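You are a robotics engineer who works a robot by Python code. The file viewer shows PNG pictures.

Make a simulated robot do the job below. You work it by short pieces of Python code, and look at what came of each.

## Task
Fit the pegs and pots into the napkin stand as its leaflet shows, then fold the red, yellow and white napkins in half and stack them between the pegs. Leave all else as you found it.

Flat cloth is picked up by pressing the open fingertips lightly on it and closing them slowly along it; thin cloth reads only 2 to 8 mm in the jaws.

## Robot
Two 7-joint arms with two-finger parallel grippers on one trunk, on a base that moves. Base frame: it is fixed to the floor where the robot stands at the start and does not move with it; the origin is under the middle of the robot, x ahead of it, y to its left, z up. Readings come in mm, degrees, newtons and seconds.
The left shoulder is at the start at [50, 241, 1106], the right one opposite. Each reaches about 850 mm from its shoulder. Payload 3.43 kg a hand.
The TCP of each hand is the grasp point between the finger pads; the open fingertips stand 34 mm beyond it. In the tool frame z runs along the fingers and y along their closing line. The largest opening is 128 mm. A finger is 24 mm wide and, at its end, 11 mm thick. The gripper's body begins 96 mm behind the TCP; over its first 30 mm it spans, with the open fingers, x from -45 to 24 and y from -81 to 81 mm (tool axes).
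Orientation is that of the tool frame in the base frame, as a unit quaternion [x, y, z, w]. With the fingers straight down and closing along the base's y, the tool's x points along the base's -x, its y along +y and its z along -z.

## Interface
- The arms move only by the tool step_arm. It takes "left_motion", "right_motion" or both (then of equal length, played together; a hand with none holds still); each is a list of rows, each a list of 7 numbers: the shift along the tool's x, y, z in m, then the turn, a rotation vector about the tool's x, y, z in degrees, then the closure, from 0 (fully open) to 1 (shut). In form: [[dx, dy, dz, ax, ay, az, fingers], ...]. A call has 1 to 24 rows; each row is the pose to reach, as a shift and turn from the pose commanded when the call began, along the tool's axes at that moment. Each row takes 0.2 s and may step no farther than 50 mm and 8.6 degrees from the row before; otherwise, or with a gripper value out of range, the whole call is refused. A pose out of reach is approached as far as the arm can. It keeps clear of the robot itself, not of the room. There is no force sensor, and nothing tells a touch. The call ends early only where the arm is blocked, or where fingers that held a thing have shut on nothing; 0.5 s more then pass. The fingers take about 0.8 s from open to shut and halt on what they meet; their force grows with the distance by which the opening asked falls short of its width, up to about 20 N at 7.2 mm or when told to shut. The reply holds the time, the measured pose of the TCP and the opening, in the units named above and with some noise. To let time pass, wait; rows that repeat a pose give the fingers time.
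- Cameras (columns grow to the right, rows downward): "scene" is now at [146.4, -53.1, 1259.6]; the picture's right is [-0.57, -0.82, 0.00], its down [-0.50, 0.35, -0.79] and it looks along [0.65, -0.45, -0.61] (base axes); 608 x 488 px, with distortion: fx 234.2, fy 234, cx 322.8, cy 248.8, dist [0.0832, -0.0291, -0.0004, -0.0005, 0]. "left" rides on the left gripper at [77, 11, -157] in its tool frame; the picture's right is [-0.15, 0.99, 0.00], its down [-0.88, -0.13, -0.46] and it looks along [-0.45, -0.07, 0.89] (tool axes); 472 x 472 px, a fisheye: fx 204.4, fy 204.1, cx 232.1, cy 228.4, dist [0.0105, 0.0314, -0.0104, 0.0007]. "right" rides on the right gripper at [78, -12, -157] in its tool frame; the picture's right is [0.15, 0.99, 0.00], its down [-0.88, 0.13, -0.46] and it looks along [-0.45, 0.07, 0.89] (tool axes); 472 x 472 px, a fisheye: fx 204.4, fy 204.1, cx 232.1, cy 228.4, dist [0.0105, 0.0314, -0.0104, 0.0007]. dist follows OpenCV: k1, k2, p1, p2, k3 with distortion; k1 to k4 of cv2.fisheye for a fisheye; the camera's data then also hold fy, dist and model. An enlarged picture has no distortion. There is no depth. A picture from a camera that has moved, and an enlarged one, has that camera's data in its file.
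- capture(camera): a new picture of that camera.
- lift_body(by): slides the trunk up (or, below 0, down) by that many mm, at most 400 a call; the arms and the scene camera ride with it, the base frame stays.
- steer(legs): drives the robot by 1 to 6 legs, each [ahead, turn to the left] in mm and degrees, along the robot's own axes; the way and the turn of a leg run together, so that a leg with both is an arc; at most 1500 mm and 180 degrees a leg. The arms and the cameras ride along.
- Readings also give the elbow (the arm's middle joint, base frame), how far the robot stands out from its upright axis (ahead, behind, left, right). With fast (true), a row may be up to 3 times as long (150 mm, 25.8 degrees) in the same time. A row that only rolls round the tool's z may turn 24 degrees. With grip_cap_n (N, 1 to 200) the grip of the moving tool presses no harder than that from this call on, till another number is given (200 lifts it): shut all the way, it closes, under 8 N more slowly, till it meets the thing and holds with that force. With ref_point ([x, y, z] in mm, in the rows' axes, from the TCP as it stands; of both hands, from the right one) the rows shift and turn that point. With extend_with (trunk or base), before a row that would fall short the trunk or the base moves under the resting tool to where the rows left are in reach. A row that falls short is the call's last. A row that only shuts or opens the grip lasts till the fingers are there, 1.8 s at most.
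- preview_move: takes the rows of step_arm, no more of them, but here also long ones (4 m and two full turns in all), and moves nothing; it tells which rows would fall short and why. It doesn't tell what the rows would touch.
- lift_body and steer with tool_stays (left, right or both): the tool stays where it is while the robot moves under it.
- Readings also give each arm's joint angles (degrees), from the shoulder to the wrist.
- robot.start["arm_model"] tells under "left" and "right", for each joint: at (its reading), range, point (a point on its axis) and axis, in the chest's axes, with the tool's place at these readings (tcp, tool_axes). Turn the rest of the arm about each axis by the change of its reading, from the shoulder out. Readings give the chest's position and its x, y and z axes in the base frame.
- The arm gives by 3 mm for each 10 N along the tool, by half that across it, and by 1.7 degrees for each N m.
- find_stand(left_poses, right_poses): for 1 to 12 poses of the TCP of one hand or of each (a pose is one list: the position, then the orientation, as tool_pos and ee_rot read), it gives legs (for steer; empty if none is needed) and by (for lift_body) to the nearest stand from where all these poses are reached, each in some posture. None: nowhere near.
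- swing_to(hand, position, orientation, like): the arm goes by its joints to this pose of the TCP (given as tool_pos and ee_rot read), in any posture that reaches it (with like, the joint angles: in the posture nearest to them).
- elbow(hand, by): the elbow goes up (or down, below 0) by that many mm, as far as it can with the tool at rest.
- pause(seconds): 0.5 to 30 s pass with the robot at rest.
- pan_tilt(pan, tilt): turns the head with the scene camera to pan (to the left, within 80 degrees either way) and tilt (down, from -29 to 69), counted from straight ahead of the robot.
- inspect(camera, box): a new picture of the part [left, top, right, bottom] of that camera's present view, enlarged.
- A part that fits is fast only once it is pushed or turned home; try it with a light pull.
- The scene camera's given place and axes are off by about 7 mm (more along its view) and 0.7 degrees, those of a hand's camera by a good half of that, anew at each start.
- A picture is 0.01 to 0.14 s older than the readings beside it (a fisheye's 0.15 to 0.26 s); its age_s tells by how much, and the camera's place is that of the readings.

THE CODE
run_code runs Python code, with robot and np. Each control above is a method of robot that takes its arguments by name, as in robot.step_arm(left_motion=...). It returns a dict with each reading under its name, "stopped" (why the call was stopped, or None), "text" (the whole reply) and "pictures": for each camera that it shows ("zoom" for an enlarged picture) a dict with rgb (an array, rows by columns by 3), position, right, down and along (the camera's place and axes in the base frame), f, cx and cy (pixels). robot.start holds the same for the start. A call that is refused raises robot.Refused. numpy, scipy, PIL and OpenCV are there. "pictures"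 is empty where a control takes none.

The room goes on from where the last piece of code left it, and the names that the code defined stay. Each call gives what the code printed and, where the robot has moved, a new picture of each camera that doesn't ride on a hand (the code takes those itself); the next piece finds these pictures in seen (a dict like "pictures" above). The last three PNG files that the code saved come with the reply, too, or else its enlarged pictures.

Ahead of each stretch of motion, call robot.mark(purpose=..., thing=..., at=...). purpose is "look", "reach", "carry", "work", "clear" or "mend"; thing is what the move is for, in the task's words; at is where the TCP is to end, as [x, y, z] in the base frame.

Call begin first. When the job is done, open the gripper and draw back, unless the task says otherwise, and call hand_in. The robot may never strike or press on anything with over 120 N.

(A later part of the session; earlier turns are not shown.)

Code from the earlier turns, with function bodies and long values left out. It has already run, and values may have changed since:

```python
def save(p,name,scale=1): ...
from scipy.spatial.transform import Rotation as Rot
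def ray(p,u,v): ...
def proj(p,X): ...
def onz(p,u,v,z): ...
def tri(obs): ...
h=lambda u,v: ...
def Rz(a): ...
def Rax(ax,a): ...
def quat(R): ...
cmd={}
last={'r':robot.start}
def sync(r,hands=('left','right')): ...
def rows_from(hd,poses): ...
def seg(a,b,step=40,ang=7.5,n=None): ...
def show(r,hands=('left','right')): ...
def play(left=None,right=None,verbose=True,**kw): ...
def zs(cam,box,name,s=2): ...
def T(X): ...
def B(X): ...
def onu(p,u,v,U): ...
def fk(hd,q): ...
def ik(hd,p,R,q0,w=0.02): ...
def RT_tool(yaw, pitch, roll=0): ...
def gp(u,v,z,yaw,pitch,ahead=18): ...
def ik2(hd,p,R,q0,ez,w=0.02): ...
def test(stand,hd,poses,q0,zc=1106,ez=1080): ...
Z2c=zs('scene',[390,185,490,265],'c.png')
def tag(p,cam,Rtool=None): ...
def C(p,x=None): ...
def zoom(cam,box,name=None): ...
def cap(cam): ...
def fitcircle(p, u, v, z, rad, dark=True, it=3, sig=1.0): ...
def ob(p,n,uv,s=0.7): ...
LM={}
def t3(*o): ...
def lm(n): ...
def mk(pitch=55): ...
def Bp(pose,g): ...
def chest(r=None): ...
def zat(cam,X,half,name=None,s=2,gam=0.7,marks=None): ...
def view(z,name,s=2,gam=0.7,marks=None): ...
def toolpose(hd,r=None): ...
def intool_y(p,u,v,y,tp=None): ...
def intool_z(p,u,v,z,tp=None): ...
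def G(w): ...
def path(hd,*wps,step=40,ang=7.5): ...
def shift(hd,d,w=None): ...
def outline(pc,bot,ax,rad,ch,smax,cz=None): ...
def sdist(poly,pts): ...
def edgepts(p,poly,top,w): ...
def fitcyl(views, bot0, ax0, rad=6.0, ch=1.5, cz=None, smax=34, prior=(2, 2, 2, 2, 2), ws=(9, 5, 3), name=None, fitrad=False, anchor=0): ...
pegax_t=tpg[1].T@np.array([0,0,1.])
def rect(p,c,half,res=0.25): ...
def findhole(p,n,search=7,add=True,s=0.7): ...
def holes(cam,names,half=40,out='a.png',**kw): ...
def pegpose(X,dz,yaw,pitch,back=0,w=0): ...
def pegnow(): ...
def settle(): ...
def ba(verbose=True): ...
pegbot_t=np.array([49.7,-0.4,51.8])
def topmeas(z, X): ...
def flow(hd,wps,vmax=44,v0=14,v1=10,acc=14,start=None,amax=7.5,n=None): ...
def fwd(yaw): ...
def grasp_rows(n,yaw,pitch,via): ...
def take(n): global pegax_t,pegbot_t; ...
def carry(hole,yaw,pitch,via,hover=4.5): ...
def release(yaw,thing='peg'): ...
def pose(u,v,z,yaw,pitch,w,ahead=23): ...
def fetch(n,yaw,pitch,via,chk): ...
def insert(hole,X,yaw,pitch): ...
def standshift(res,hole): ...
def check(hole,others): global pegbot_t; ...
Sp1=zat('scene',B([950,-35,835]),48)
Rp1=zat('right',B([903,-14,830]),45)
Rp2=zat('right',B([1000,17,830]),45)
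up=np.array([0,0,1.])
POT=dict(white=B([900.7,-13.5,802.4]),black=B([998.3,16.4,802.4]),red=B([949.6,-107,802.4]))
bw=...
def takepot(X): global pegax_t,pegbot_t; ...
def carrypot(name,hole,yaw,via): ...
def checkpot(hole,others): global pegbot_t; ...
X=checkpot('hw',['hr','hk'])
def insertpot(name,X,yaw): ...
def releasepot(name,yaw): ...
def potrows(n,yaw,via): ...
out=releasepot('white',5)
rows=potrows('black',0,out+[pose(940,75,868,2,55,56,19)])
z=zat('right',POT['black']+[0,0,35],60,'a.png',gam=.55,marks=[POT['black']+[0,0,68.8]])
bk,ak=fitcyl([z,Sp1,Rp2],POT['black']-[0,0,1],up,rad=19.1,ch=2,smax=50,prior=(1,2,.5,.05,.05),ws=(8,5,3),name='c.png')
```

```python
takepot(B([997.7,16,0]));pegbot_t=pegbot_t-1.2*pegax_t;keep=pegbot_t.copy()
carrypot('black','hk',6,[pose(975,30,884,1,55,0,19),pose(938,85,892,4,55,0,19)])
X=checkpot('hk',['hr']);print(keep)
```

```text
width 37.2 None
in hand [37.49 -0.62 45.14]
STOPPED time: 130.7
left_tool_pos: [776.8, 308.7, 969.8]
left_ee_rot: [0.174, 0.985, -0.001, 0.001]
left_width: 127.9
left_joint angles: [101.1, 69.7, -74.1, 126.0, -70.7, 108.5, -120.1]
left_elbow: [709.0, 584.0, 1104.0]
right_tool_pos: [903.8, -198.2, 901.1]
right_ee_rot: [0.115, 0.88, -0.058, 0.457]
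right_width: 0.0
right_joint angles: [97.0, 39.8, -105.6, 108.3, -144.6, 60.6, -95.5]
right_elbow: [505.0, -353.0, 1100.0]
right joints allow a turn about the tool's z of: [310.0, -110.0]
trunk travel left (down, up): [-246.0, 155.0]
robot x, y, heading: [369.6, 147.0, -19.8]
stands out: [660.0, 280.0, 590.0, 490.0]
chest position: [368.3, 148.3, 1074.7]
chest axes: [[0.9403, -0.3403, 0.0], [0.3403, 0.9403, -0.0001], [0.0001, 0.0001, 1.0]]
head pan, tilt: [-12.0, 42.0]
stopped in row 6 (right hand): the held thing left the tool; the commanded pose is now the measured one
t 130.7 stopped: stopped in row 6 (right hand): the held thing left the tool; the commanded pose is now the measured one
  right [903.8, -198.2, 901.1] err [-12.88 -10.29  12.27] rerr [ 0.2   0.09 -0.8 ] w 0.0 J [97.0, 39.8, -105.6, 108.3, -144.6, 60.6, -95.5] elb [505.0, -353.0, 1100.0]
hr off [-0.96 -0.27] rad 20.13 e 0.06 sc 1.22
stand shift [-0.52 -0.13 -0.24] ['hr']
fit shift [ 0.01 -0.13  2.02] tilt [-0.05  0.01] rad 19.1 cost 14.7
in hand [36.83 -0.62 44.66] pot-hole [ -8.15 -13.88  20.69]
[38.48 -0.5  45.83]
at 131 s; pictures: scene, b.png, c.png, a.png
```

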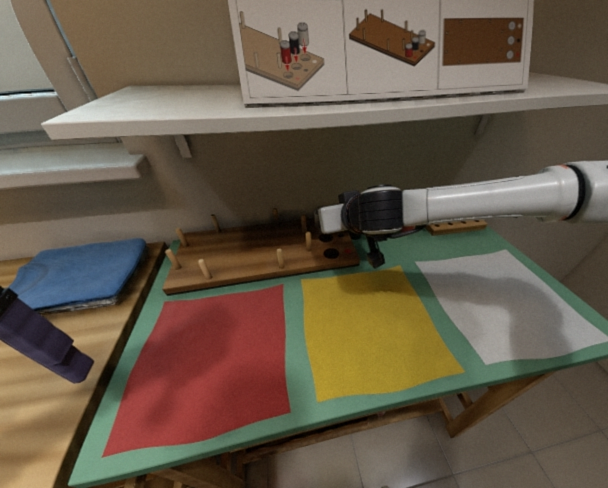

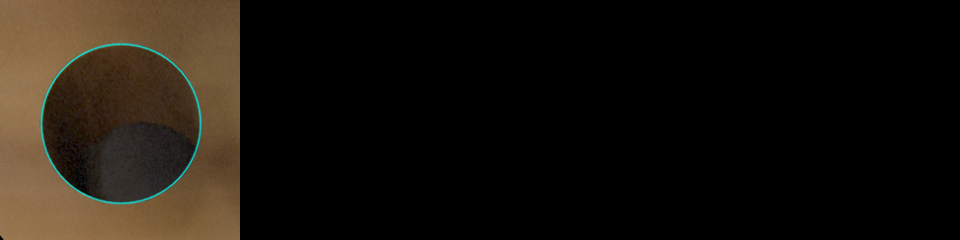

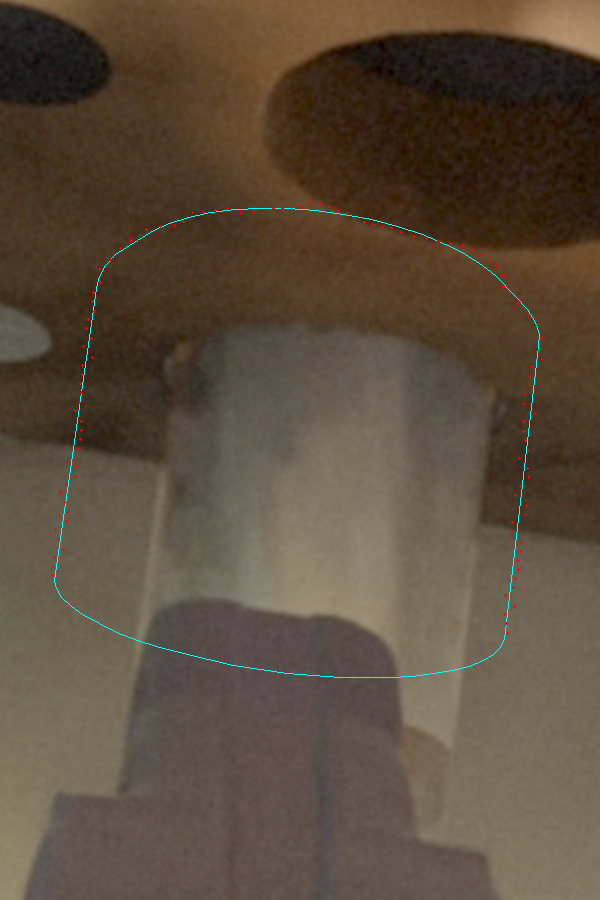

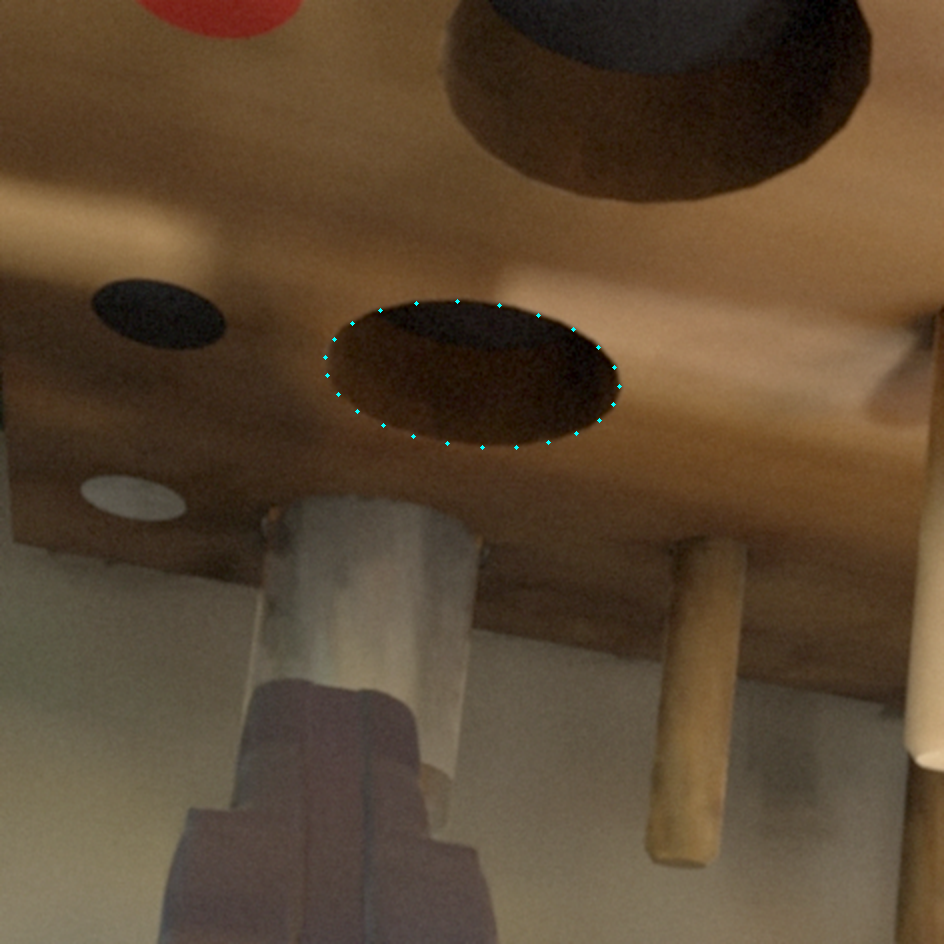

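```python
sync(last['r'],('right',));cmd['right'][2]=1.0
Rm=cap('right');view(Rm,'a.png',gam=.6)
Rm1=zat('right',B([1000,20,825]),55,'b.png',gam=.55)
```

```text
at 131 s; pictures: a.png, b.png
```

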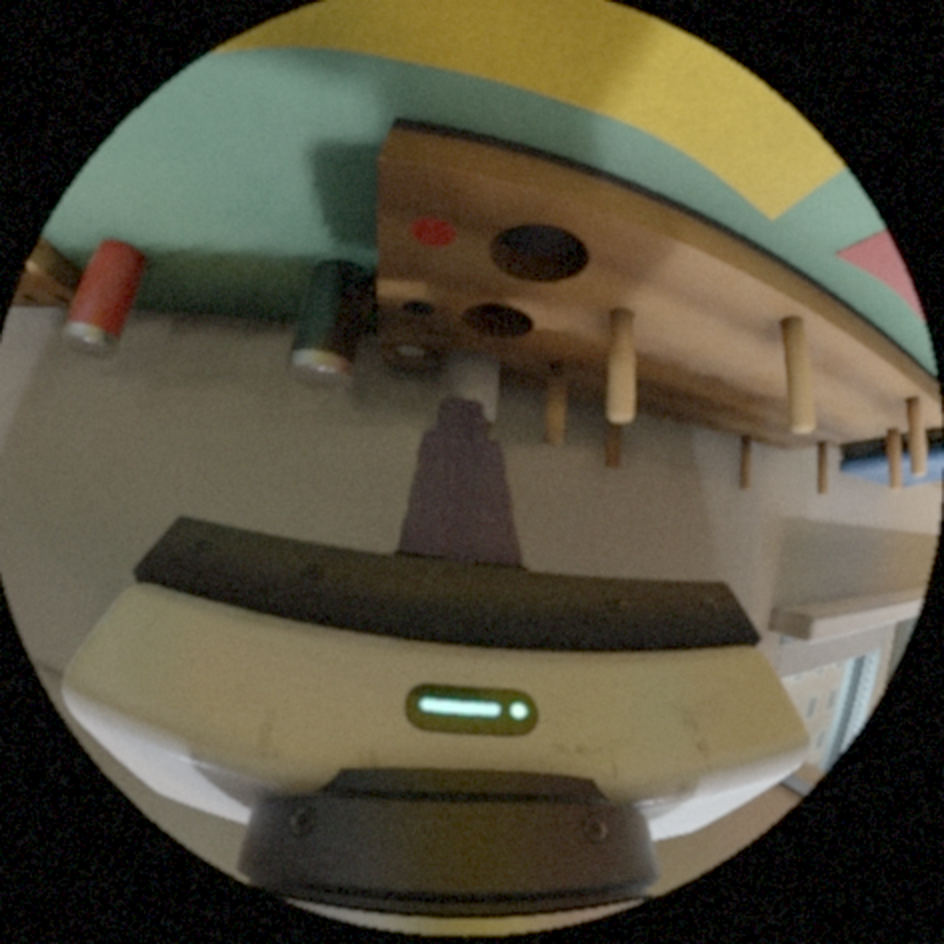

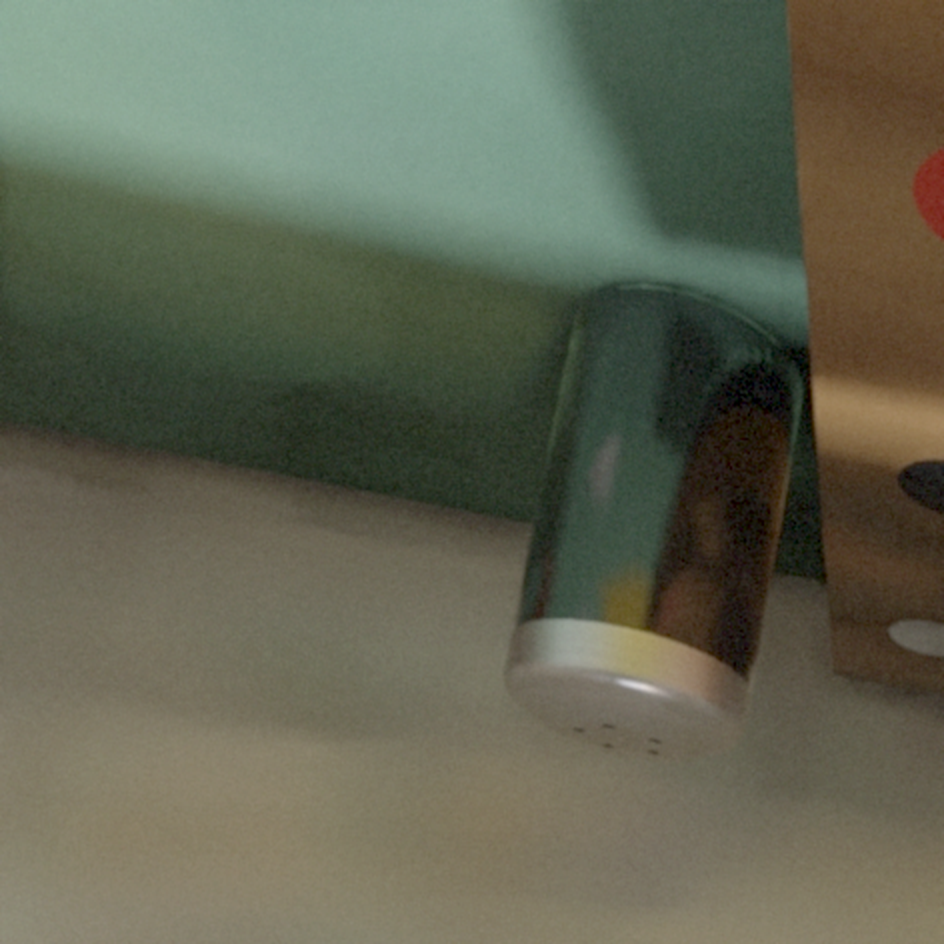

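```python
tp_=onz(C(Rm1),*h(620,739),871.2);print('top',T(tp_))
b0_=tp_.copy();b0_[2]=801.3
bk,ak=fitcyl([Rm1],b0_,up,rad=19.0,ch=1.5,smax=50,prior=(3,3,.3,.05,.05),ws=(8,5,3),name='c.png',fitrad=True);print(T(bk))
st=pose(998.3,16.4,848,0,55,0,19)
pegbot_t=keep.copy()
rows=flow('right',[(st[0]+[0,0,20],st[1],1.0),pose(975,30,884,1,55,0,19),pose(938,85,892,4,55,0,19),pegpose(LM['hk'],16,6,55,back=10),pegpose(LM['hk'],6,6,55)],v0=10,v1=8,vmax=36,start=st)
for p,R,g in rows: print(T(p+R@keep),g)
```

```text
top [956.98  47.46 871.2 ]
fit shift [-1.39  0.52 -0.02] tilt [-0.  0.] rad 18.83 cost 28.0
[955.59  47.98 801.28]
[998.21  15.9  817.74] 1.0
[981.04  25.2  834.84] 1.0
[956.39  49.12 842.06] 1.0
[939.01  80.46 845.05] 1.0
[933.21 115.84 844.15] 1.0
[931.29 137.16 840.71] 1.0
[941.1  138.06 831.02] 1.0
at 131 s; pictures: c.png
```

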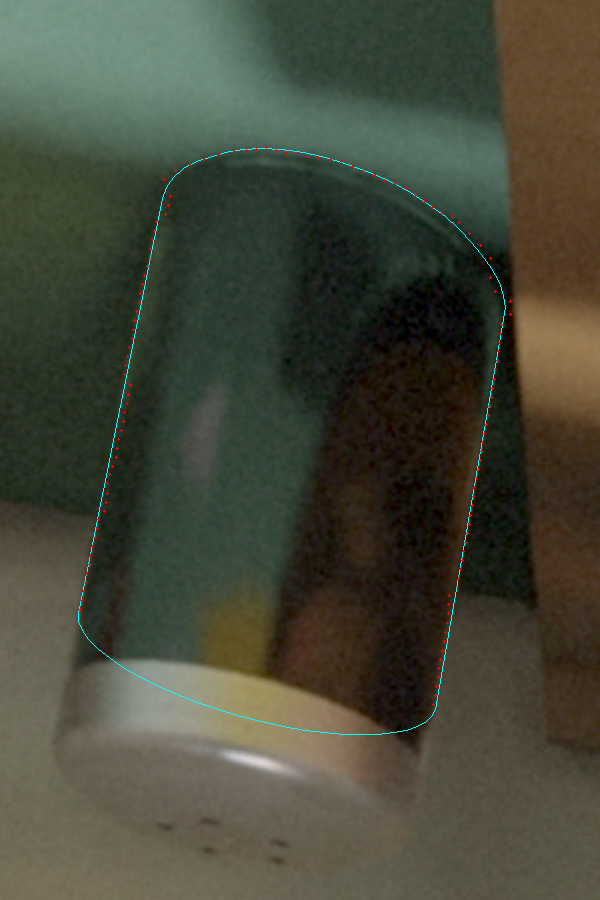

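```python
u,v=956.2,47.8
rows=flow('right',[pose(912,90,878,3,55,56,16),pose(905,v,858,0,55,56,16),pose(u,v,851.5,0,55,56,16)],v1=8,vmax=30,v0=10)
rows=[(p,R,G(56)) for p,R,g in rows]
robot.mark(purpose='mend',thing='black pot',at=rows[-1][0].round().tolist())
r=play(right=rows)
z=zat('right',B([u,v,836]),60,'a.png',gam=.55,marks=[B([u,v,871.2])])
bk,ak=fitcyl([z,Rm1],B([u,v,801.3]),up,rad=19.0,ch=1.5,smax=50,prior=(1,2,.3,.05,.05),ws=(8,5,3),name='c.png');print(T(bk))
```

```text
t 133.0 stopped: None
  right [903.1, -277.8, 860.5] err [ 0.53 -0.16 -0.18] rerr [-0.09  0.27  0.07] w 56.4 J [92.3, 45.5, -107.2, 102.5, -149.4, 54.4, -96.1] elb [480.0, -370.0, 1078.0]
fit shift [-1.33  0.32  2.31] tilt [0.01 0.  ] rad 18.45 cost 113.1
[954.87  48.12 803.61]
at 133 s; pictures: scene, a.png, c.png
```

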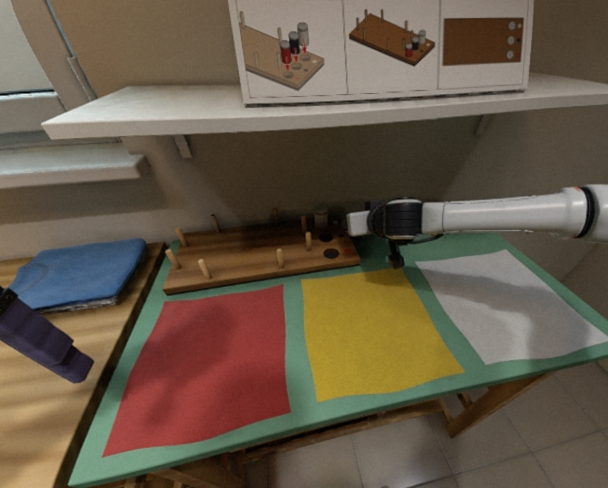

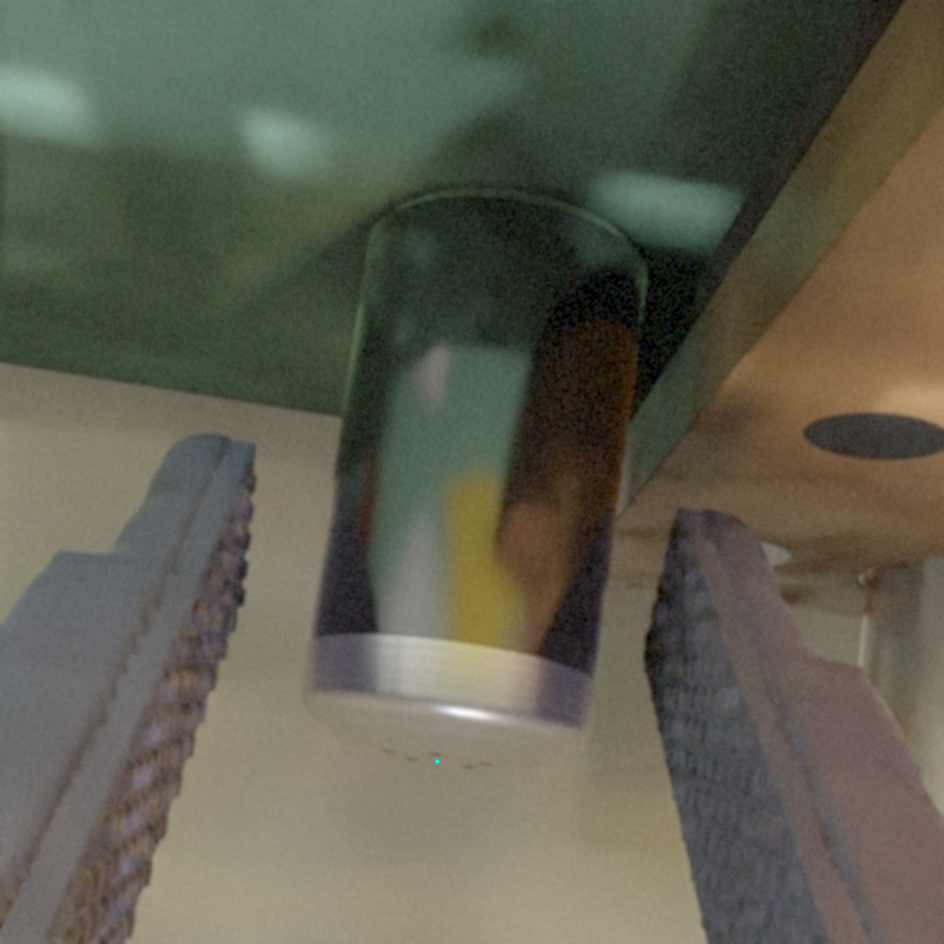

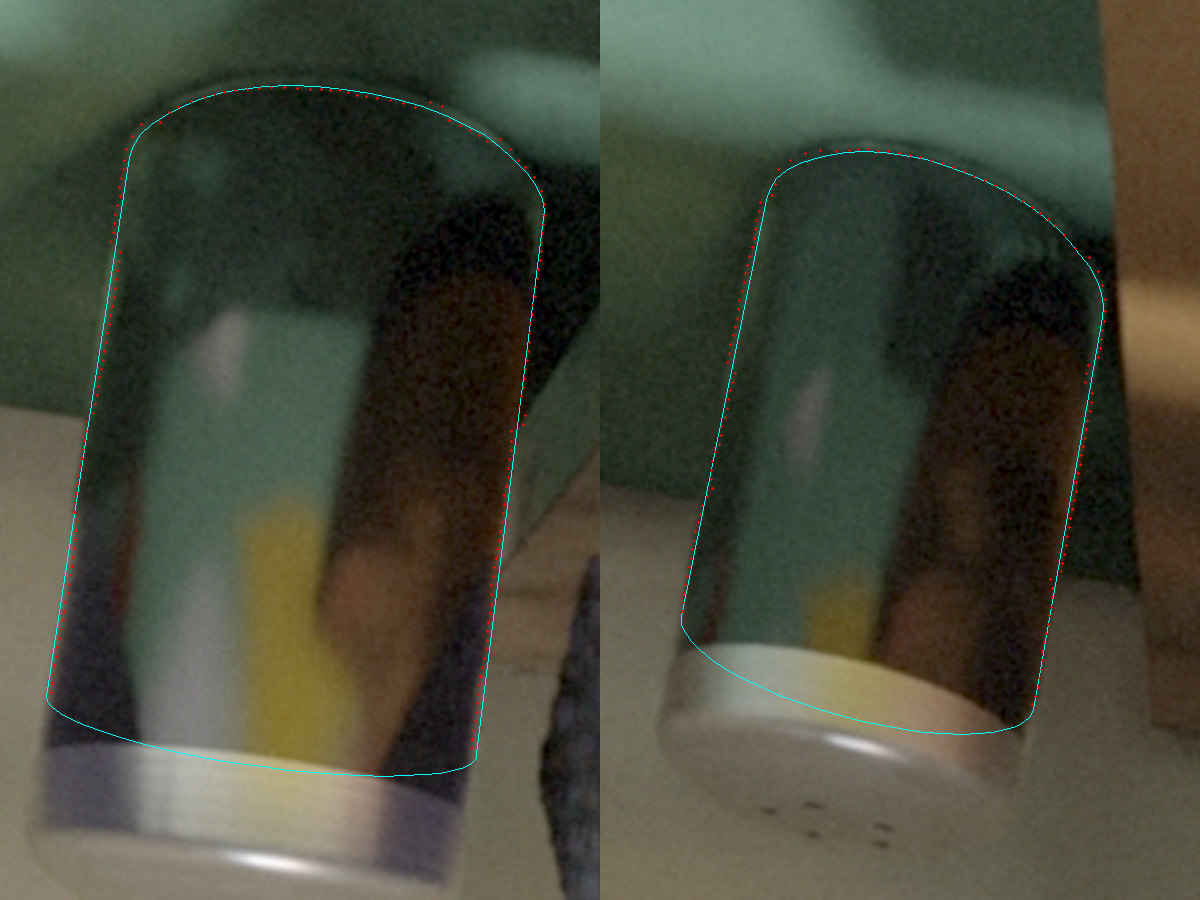

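```python
takepot(B([955.6,48,0]));pegbot_t=pegbot_t-1.2*pegax_t;keep=pegbot_t.copy()
robot.mark(purpose='carry',thing='black pot',at=pegpose(LM['hk'],6,6,55)[0].round().tolist())
r=play(right=[shift('right',[0,0,10]),shift('right',[-1,0,26]),shift('right',[-4,3,40])])
z=zat('right',pegnow()[0]+[0,0,35],60,'a.png',gam=.55,marks=[pegnow()[0]+70*pegnow()[1]])
```

```text
width 37.2 None
in hand [40.48  0.69 43.58]
t 135.4 stopped: None
  right [899.2, -274.0, 900.0] err [-0.63 -0.55 -0.68] rerr [-0.07  0.37  0.06] w 37.2 J [98.0, 46.4, -107.2, 105.1, -143.3, 56.7, -98.9] elb [474.0, -371.0, 1100.0]
at 135 s; pictures: scene, a.png
```

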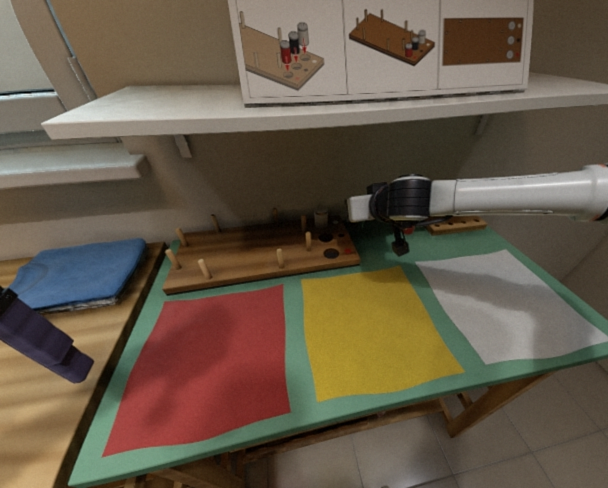

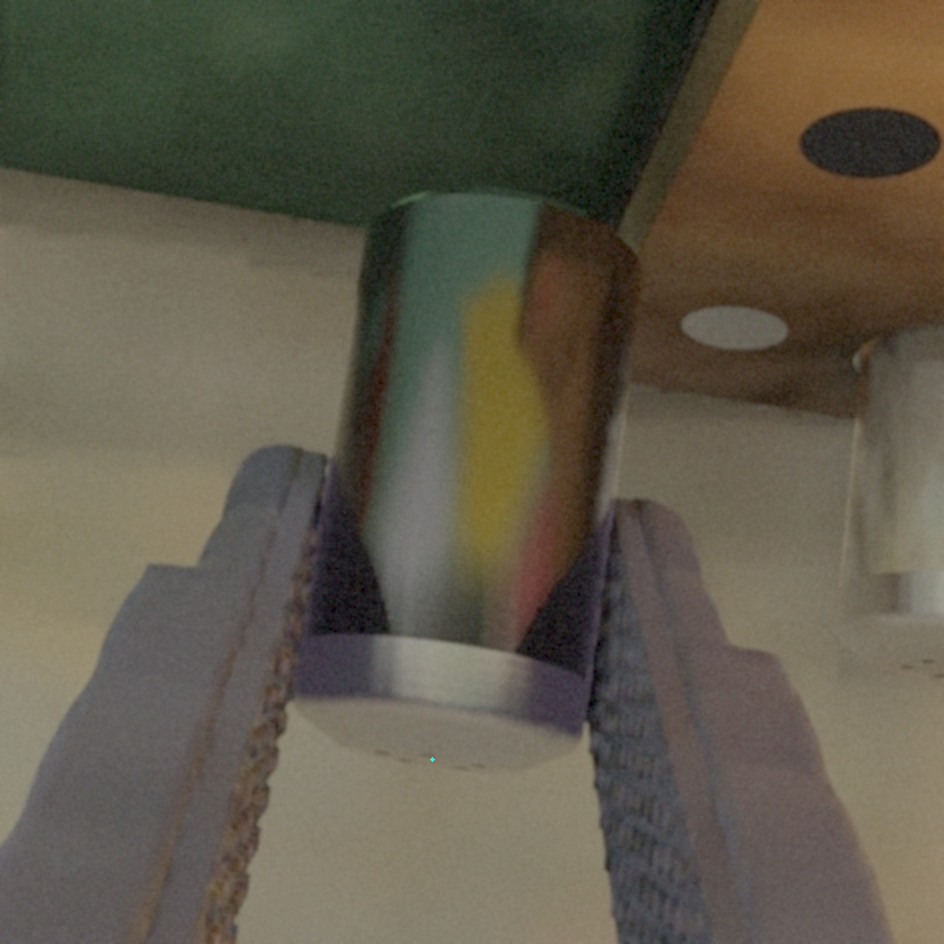

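```python
rows=flow('right',[pegpose(LM['hk']+B([0,-30,0]),16,4,55),pegpose(LM['hk'],6,6,55)],v0=10,v1=8,vmax=24,acc=8)
r=play(right=rows)
assert not r['stopped']
X=checkpot('hk',['hr']);print(keep)
```

```text
t 136.7 stopped: None
  right [918.6, -188.9, 894.3] err [-0.97 -0.26  3.92] rerr [-0.61 -0.17 -0.3 ] w 38.9 J [95.6, 36.5, -105.4, 104.9, -145.8, 60.2, -95.7] elb [520.0, -343.0, 1094.0]
hr off [-0.68  0.04] rad 20.20 e 0.06 sc 1.18
stand shift [-0.39  0.09 -0.16] ['hr']
fit shift [ 0.07 -0.38  0.88] tilt [3.29 0.01] rad 18.92 cost 26.1
in hand [40.72 -0.88 43.79] pot-hole [-0.06 -1.53 11.01]
[41.46 -0.5  44.27]
at 137 s; pictures: scene, b.png, c.png, a.png
```

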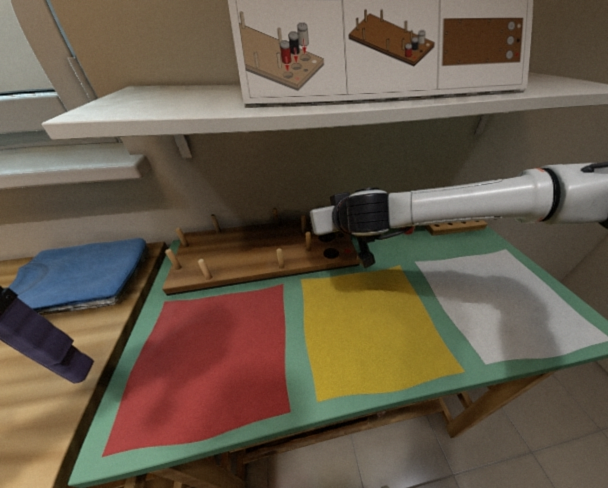

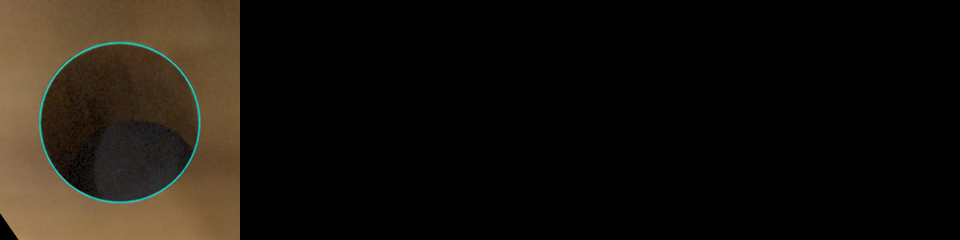

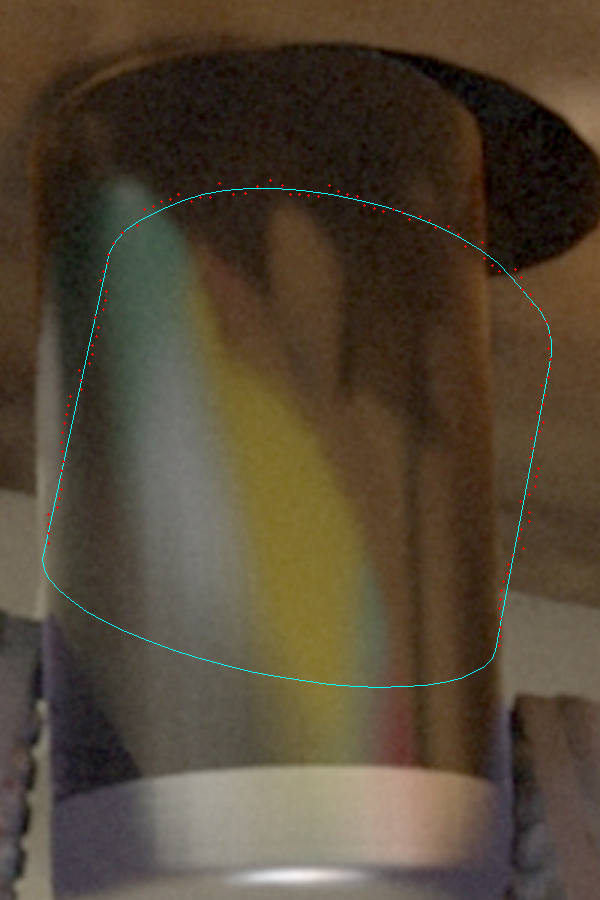

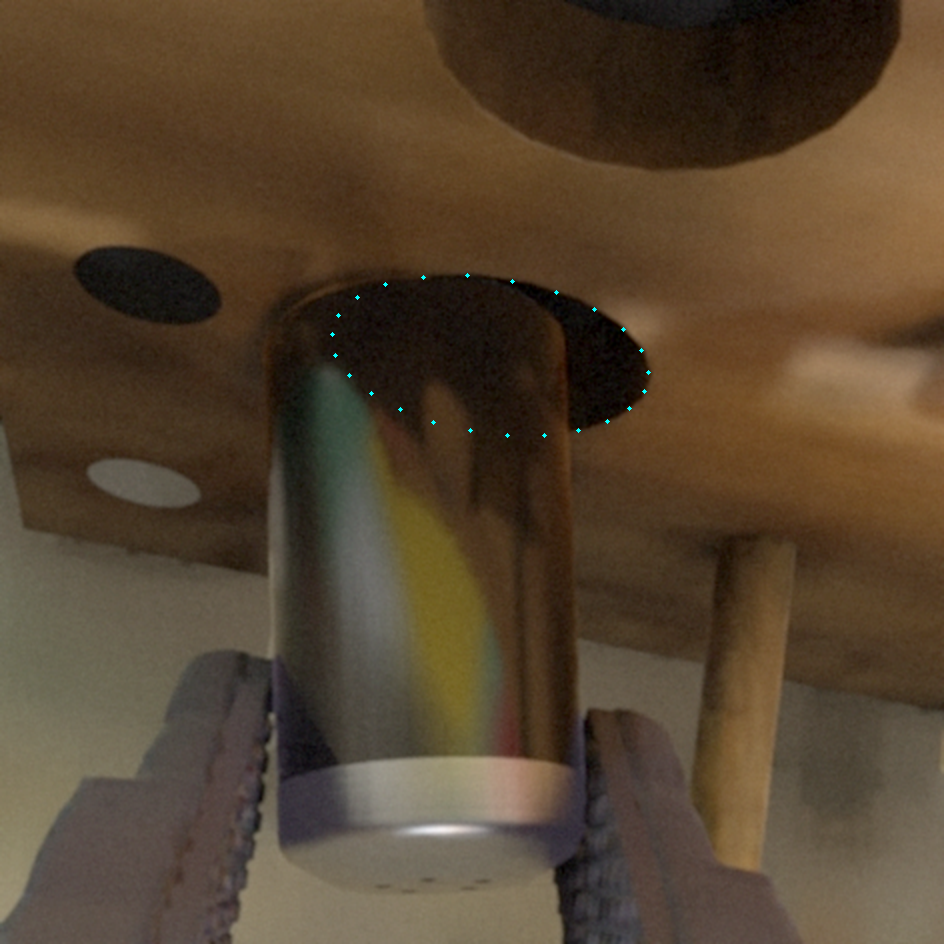

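```python
zk=zat('right',LM['hk']+[0,0,30],55)
o,d=ray(C(zat('right',LM['hk']+[0,0,20],55)),*h(434,886))
for U in (939,941,943): t=(U-T(o)[0])/T(d)[0];print('top',T(o+t*d))
top=o+d*(941-T(o)[0])/T(d)[0]
ax=Rax(B([1,0,0]),-9)@up;print(T(ax))
bk,ak=fitcyl([zk],top-70*ax,ax,rad=18.9,ch=1.5,smax=52,prior=(2,2,1,4,3),ws=(10,6,3),name='c.png',anchor=60);print(T(bk),T(ak),T(bk+70*ak))
zl=zat('left',LM['hk']+[0,0,25],40,'a.png',gam=.6,marks=[LM['hk'],LM['hr']])
show(last['r'],('right',))
```

```text
top [939.   140.42 892.61]
top [941.   140.75 892.31]
top [943.   141.09 892.  ]
[-0.    0.16  0.99]
fit shift [ 3.25 -0.14  0.09] tilt [-1.05  2.35] rad 18.9 cost 59.3
[941.82 128.58 823.49] [0.04 0.17 0.98] [944.65 140.79 892.36]
t 137.2 stopped: None
  right [918.7, -188.9, 894.3] err [-0.87 -0.26  3.92] rerr [-0.49 -0.03 -0.24] w 38.9 J [95.6, 36.6, -105.4, 104.9, -145.7, 60.1, -95.8] elb [520.0, -343.0, 1094.0]
at 137 s; pictures: c.png, a.png
```

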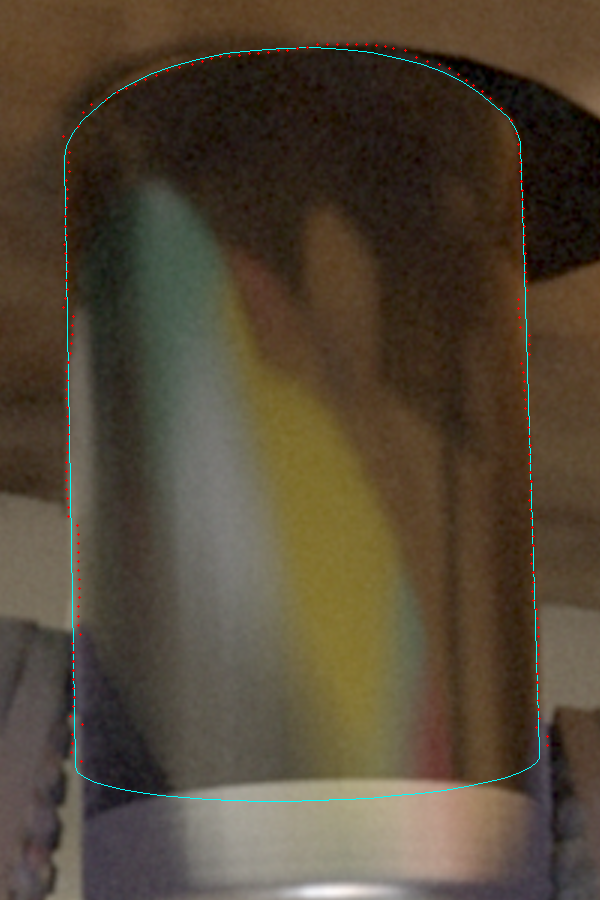

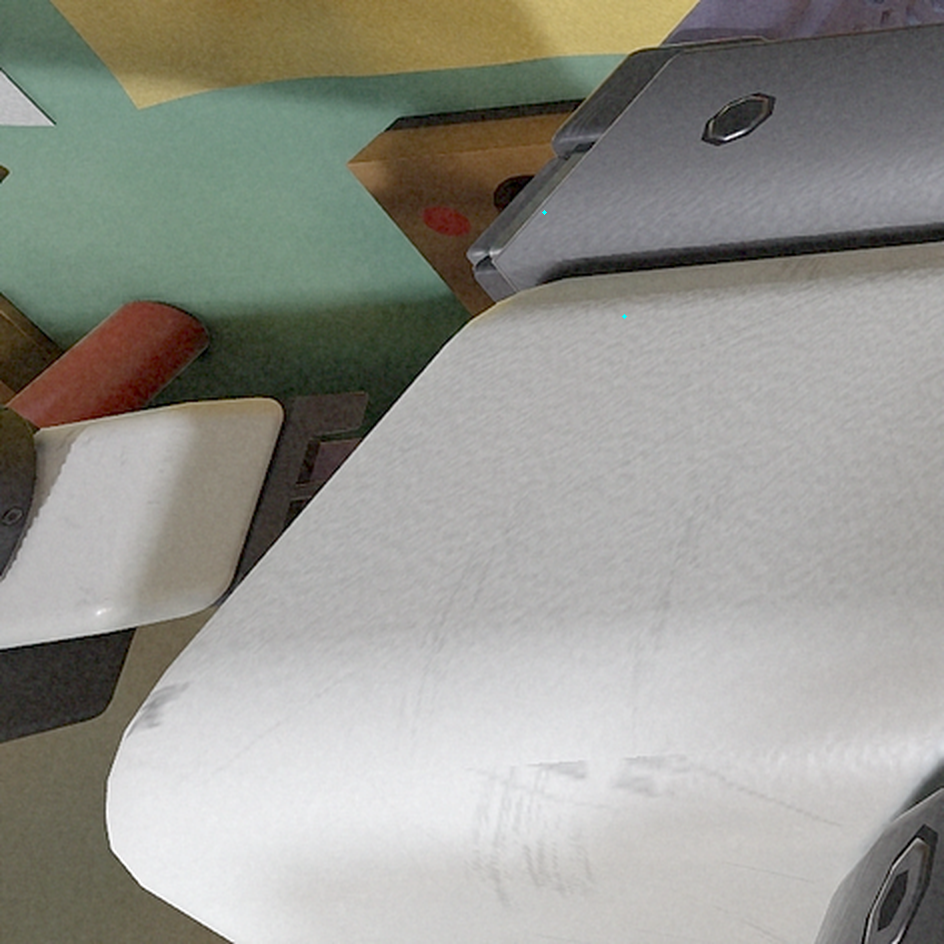

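```python
robot.mark(purpose='mend',thing='black pot',at=shift('right',[0,0,-10])[0].round().tolist())
r=play(right=[shift('right',[-0.7,0,4]),shift('right',[-1,0.5,7.5])])
settle()
z=zat('right',LM['hk']+[0,0,26],55)
an=np.linspace(0,2*np.pi,24,endpoint=False);ring=20.2*np.c_[np.cos(an),np.sin(an),0*an]
view(z,'a.png',marks=X+ring);print(last['r']['right_width'])
```

```text
t 138.0 stopped: None
  right [919.0, -188.1, 896.9] err [ 0.2  -0.27 -0.98] rerr [-0.06  0.17 -0.03] w 38.9 J [96.0, 36.8, -105.1, 105.0, -144.7, 59.8, -96.2] elb [519.0, -344.0, 1096.0]
38.9
at 138 s; pictures: scene, a.png
```

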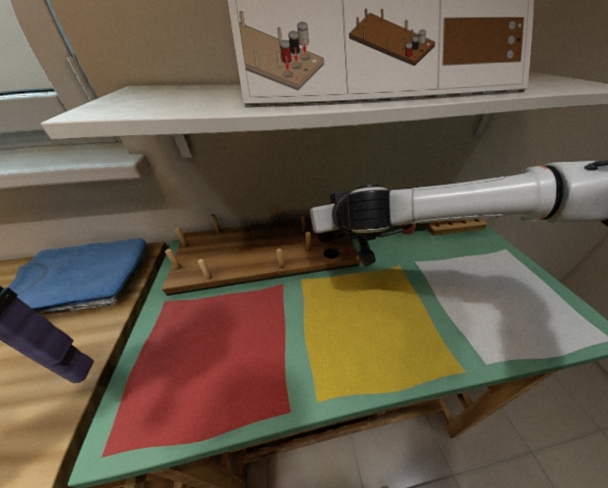

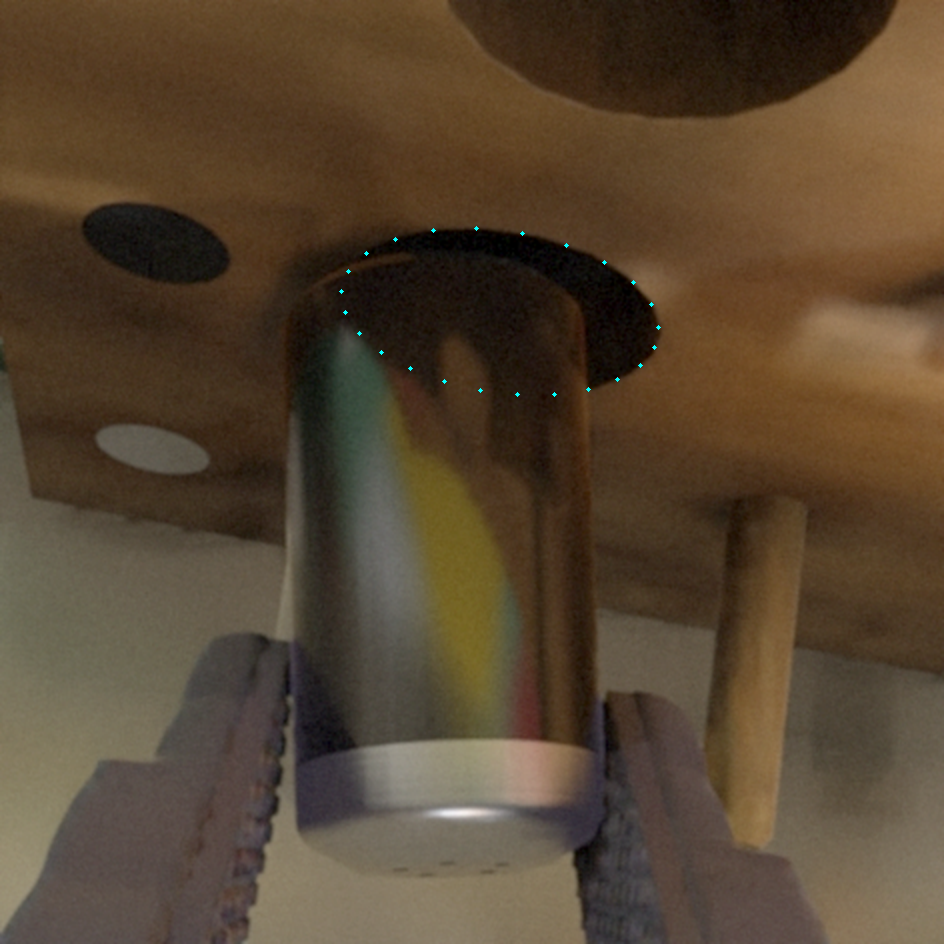

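```python
P_,R_=toolpose('right')
bk2,ak2=fitcyl([z],bk+B([-.3,.8,3.8]),ak,rad=18.9,ch=1.5,smax=52,prior=(.6,2,.6,4,2),ws=(8,5,3),name='c.png');print(T(bk2),T(ak2))
pegbot_t=R_.T@(bk2-P_);pegax_t=R_.T@ak2
a_=T(ak2)*[.5,1,1];a_=B(a_/np.linalg.norm(a_));rv=np.cross(a_,up);Rfix=Rot.from_rotvec(rv/np.linalg.norm(rv)*np.arcsin(np.linalg.norm(rv))).as_matrix()@R_
def potpose(X,dz): return (X+[0,0,dz]-Rfix@pegbot_t,Rfix,1.0)
r=play(right=path('right',(potpose(X,3.5),4)))
settle()
z=zat('right',LM['hk']+[0,0,26],55);view(z,'a.png',marks=X+ring);print(last['r']['right_width'])
b_,a_=fitcyl([z],*pegnow(),rad=18.9,ch=1.5,smax=52,prior=(.6,2,.6,4,2),ws=(8,5,3),name='c.png');print(T(b_-X),T(a_))
```

```text
fit shift [ 0.03  0.71 -0.97] tilt [ 0.84 -1.76] rad 18.82 cost 41.9
[941.55 130.09 826.32] [0.01 0.16 0.99]
t 139.6 stopped: None
  right [916.0, -190.7, 899.2] err [-0.6  -0.01 -0.57] rerr [-0.09 -0.1  -0.1 ] w 38.9 J [93.2, 41.5, -102.4, 106.8, -147.0, 53.7, -91.3] elb [499.0, -358.0, 1084.0]
38.9
fit shift [ 0.01 -0.09 -0.09] tilt [-0.17 -0.33] rad 18.69 cost 31.6
[-0.3  -0.36  2.97] [-0.  0.  1.]
at 140 s; pictures: scene, a.png, c.png
```

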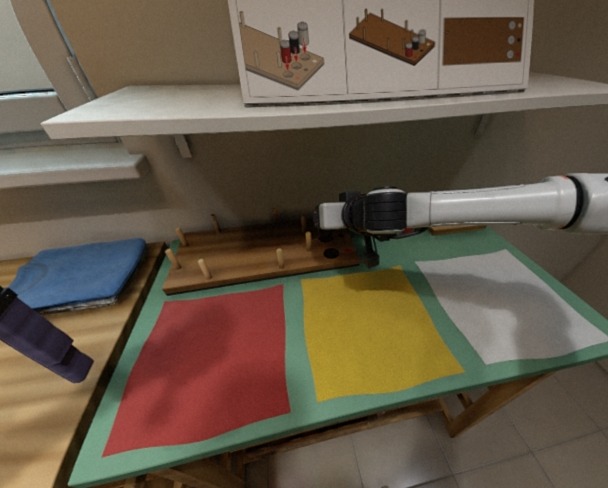

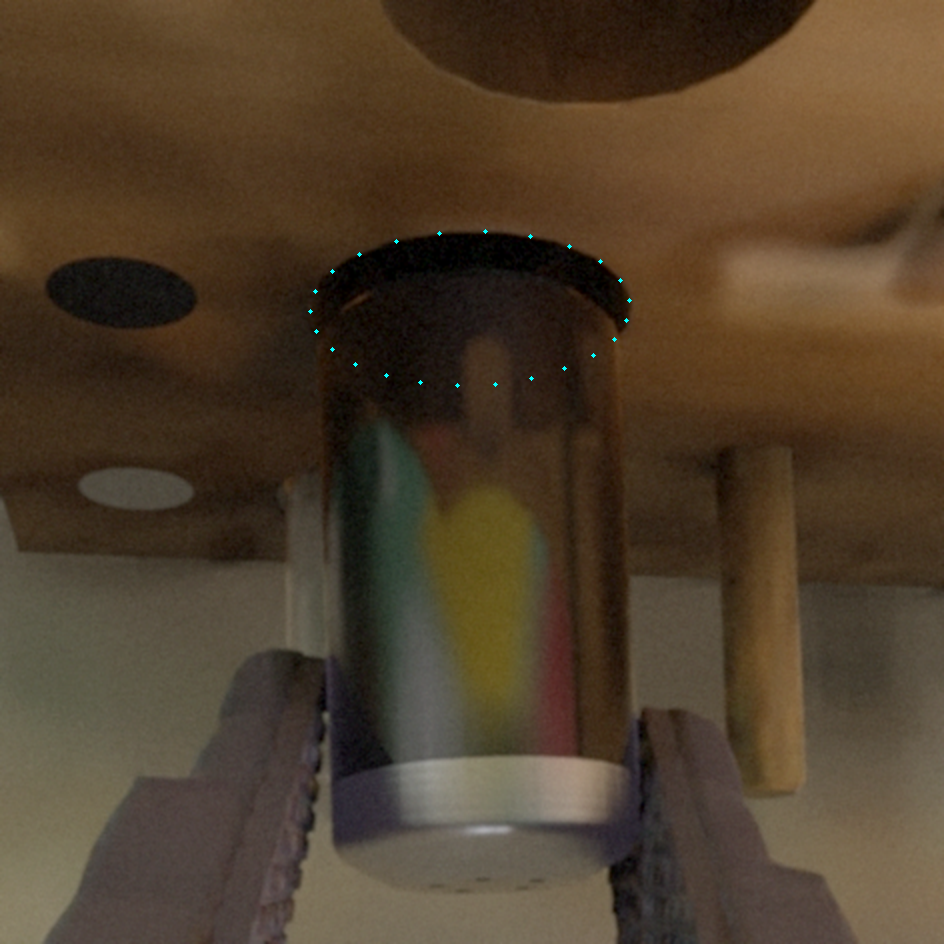

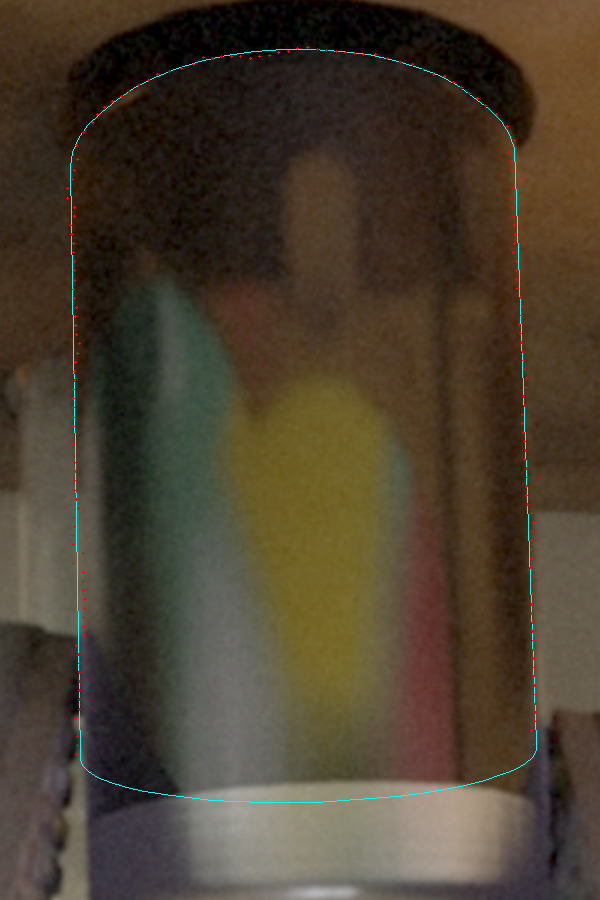

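```python
robot.mark(purpose='work',thing='black pot',at=potpose(X,-16)[0].round().tolist())
r=play(right=[potpose(X,dz) for dz in (1,-2,-6,-11,-15.5,-19)])
print('pot-hole',T(pegnow()[0]-X))
z=zat('right',X+[0,0,24],55,'a.png',marks=[X+[0,0,54]])
```

```text
t 141.6 stopped: None
  right [916.5, -191.1, 880.6] err [-0.1  -0.41  3.33] rerr [-0.14 -0.5  -0.14] w 38.9 J [91.5, 41.0, -104.0, 106.2, -151.0, 52.6, -88.4] elb [501.0, -357.0, 1076.0]
pot-hole [  0.7   -0.4  -15.54]
at 142 s; pictures: scene, a.png
```

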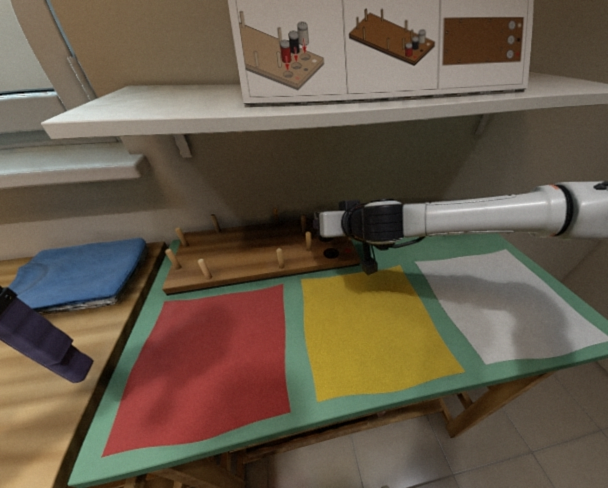

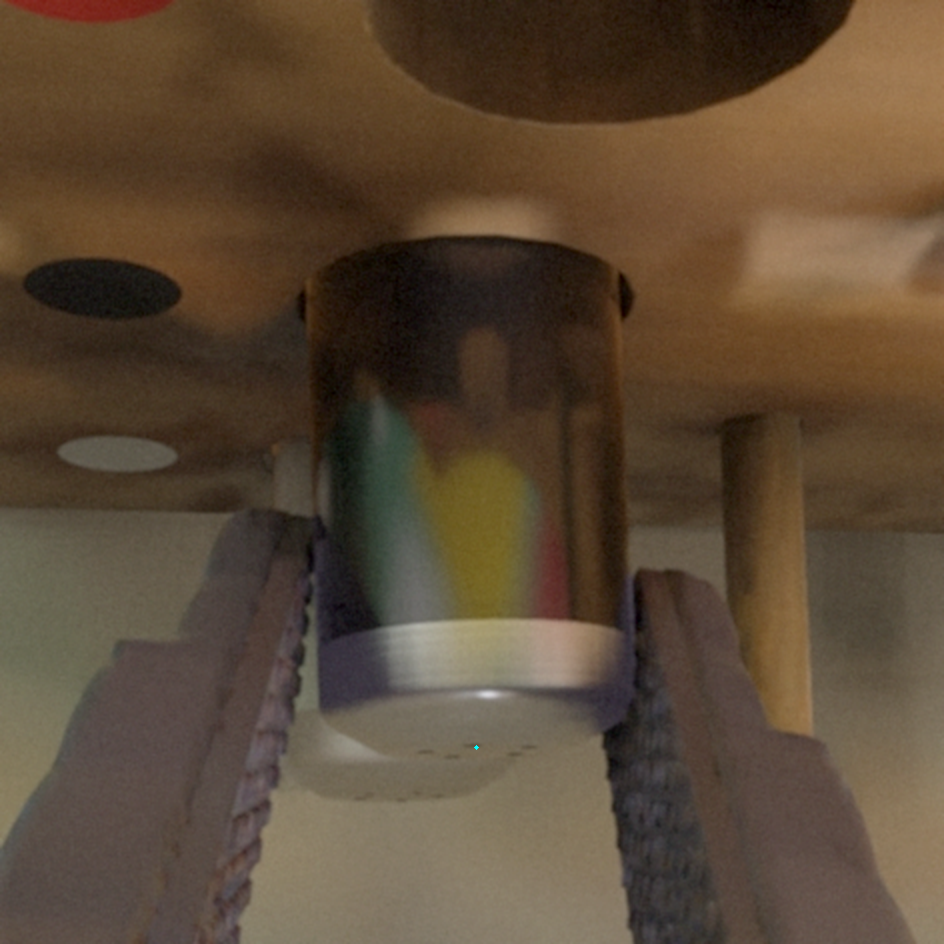

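```python
robot.mark(purpose='clear',thing='black pot',at=shift('right',-55*fwd(6)+[0,0,18])[0].round().tolist())
r=play(right=[shift('right',[0,0,3.3],0),shift('right',[0,0,3.3],51)],verbose=False);print('opened',r['right_width'])
assert r['right_width']>46
out=[shift('right',-25*fwd(6)+[0,0,6],51),shift('right',-52*fwd(6)+[0,0,12],51)]
u,v,_=T(POT['red']);u-=0.8;f=fwd(-3)
rows=flow('right',out+[pose(880,40,878,2,55,56,19),pose(885,-60,858,-2,55,56,19),pose(u-46*f[0],v-46*f[1],846,-3,55,56,19),pose(u,v,841,-3,55,56,19)],v1=8,vmax=40)
robot.mark(purpose='reach',thing='red pot',at=rows[-1][0].round().tolist())
r=play(right=rows)
z=zat('right',POT['red']+[0,0,35],60,'a.png',gam=.6,marks=[POT['red']+[0,0,68.8]])
br,ar=fitcyl([z,Sp1,Rp1,Z2c],POT['red']-[0,0,1],up,rad=19.1,ch=2,smax=30,prior=(2,2,.5,.05,.05),ws=(8,5,3),name='c.png');print(T(br))
```

```text
opened 50.9
t 145.2 stopped: None
  right [839.7, -419.4, 852.5] err [-0.96 -0.43  0.6 ] rerr [0.05 0.19 0.24] w 55.0 J [94.8, 64.6, -111.8, 100.3, -146.0, 38.3, -107.4] elb [381.0, -402.0, 1080.0]
fit shift [-2.25  0.63 -0.57] tilt [ 0. -0.] rad 18.59 cost 81.9
[ 947.35 -106.37  800.83]
at 145 s; pictures: scene, a.png
```

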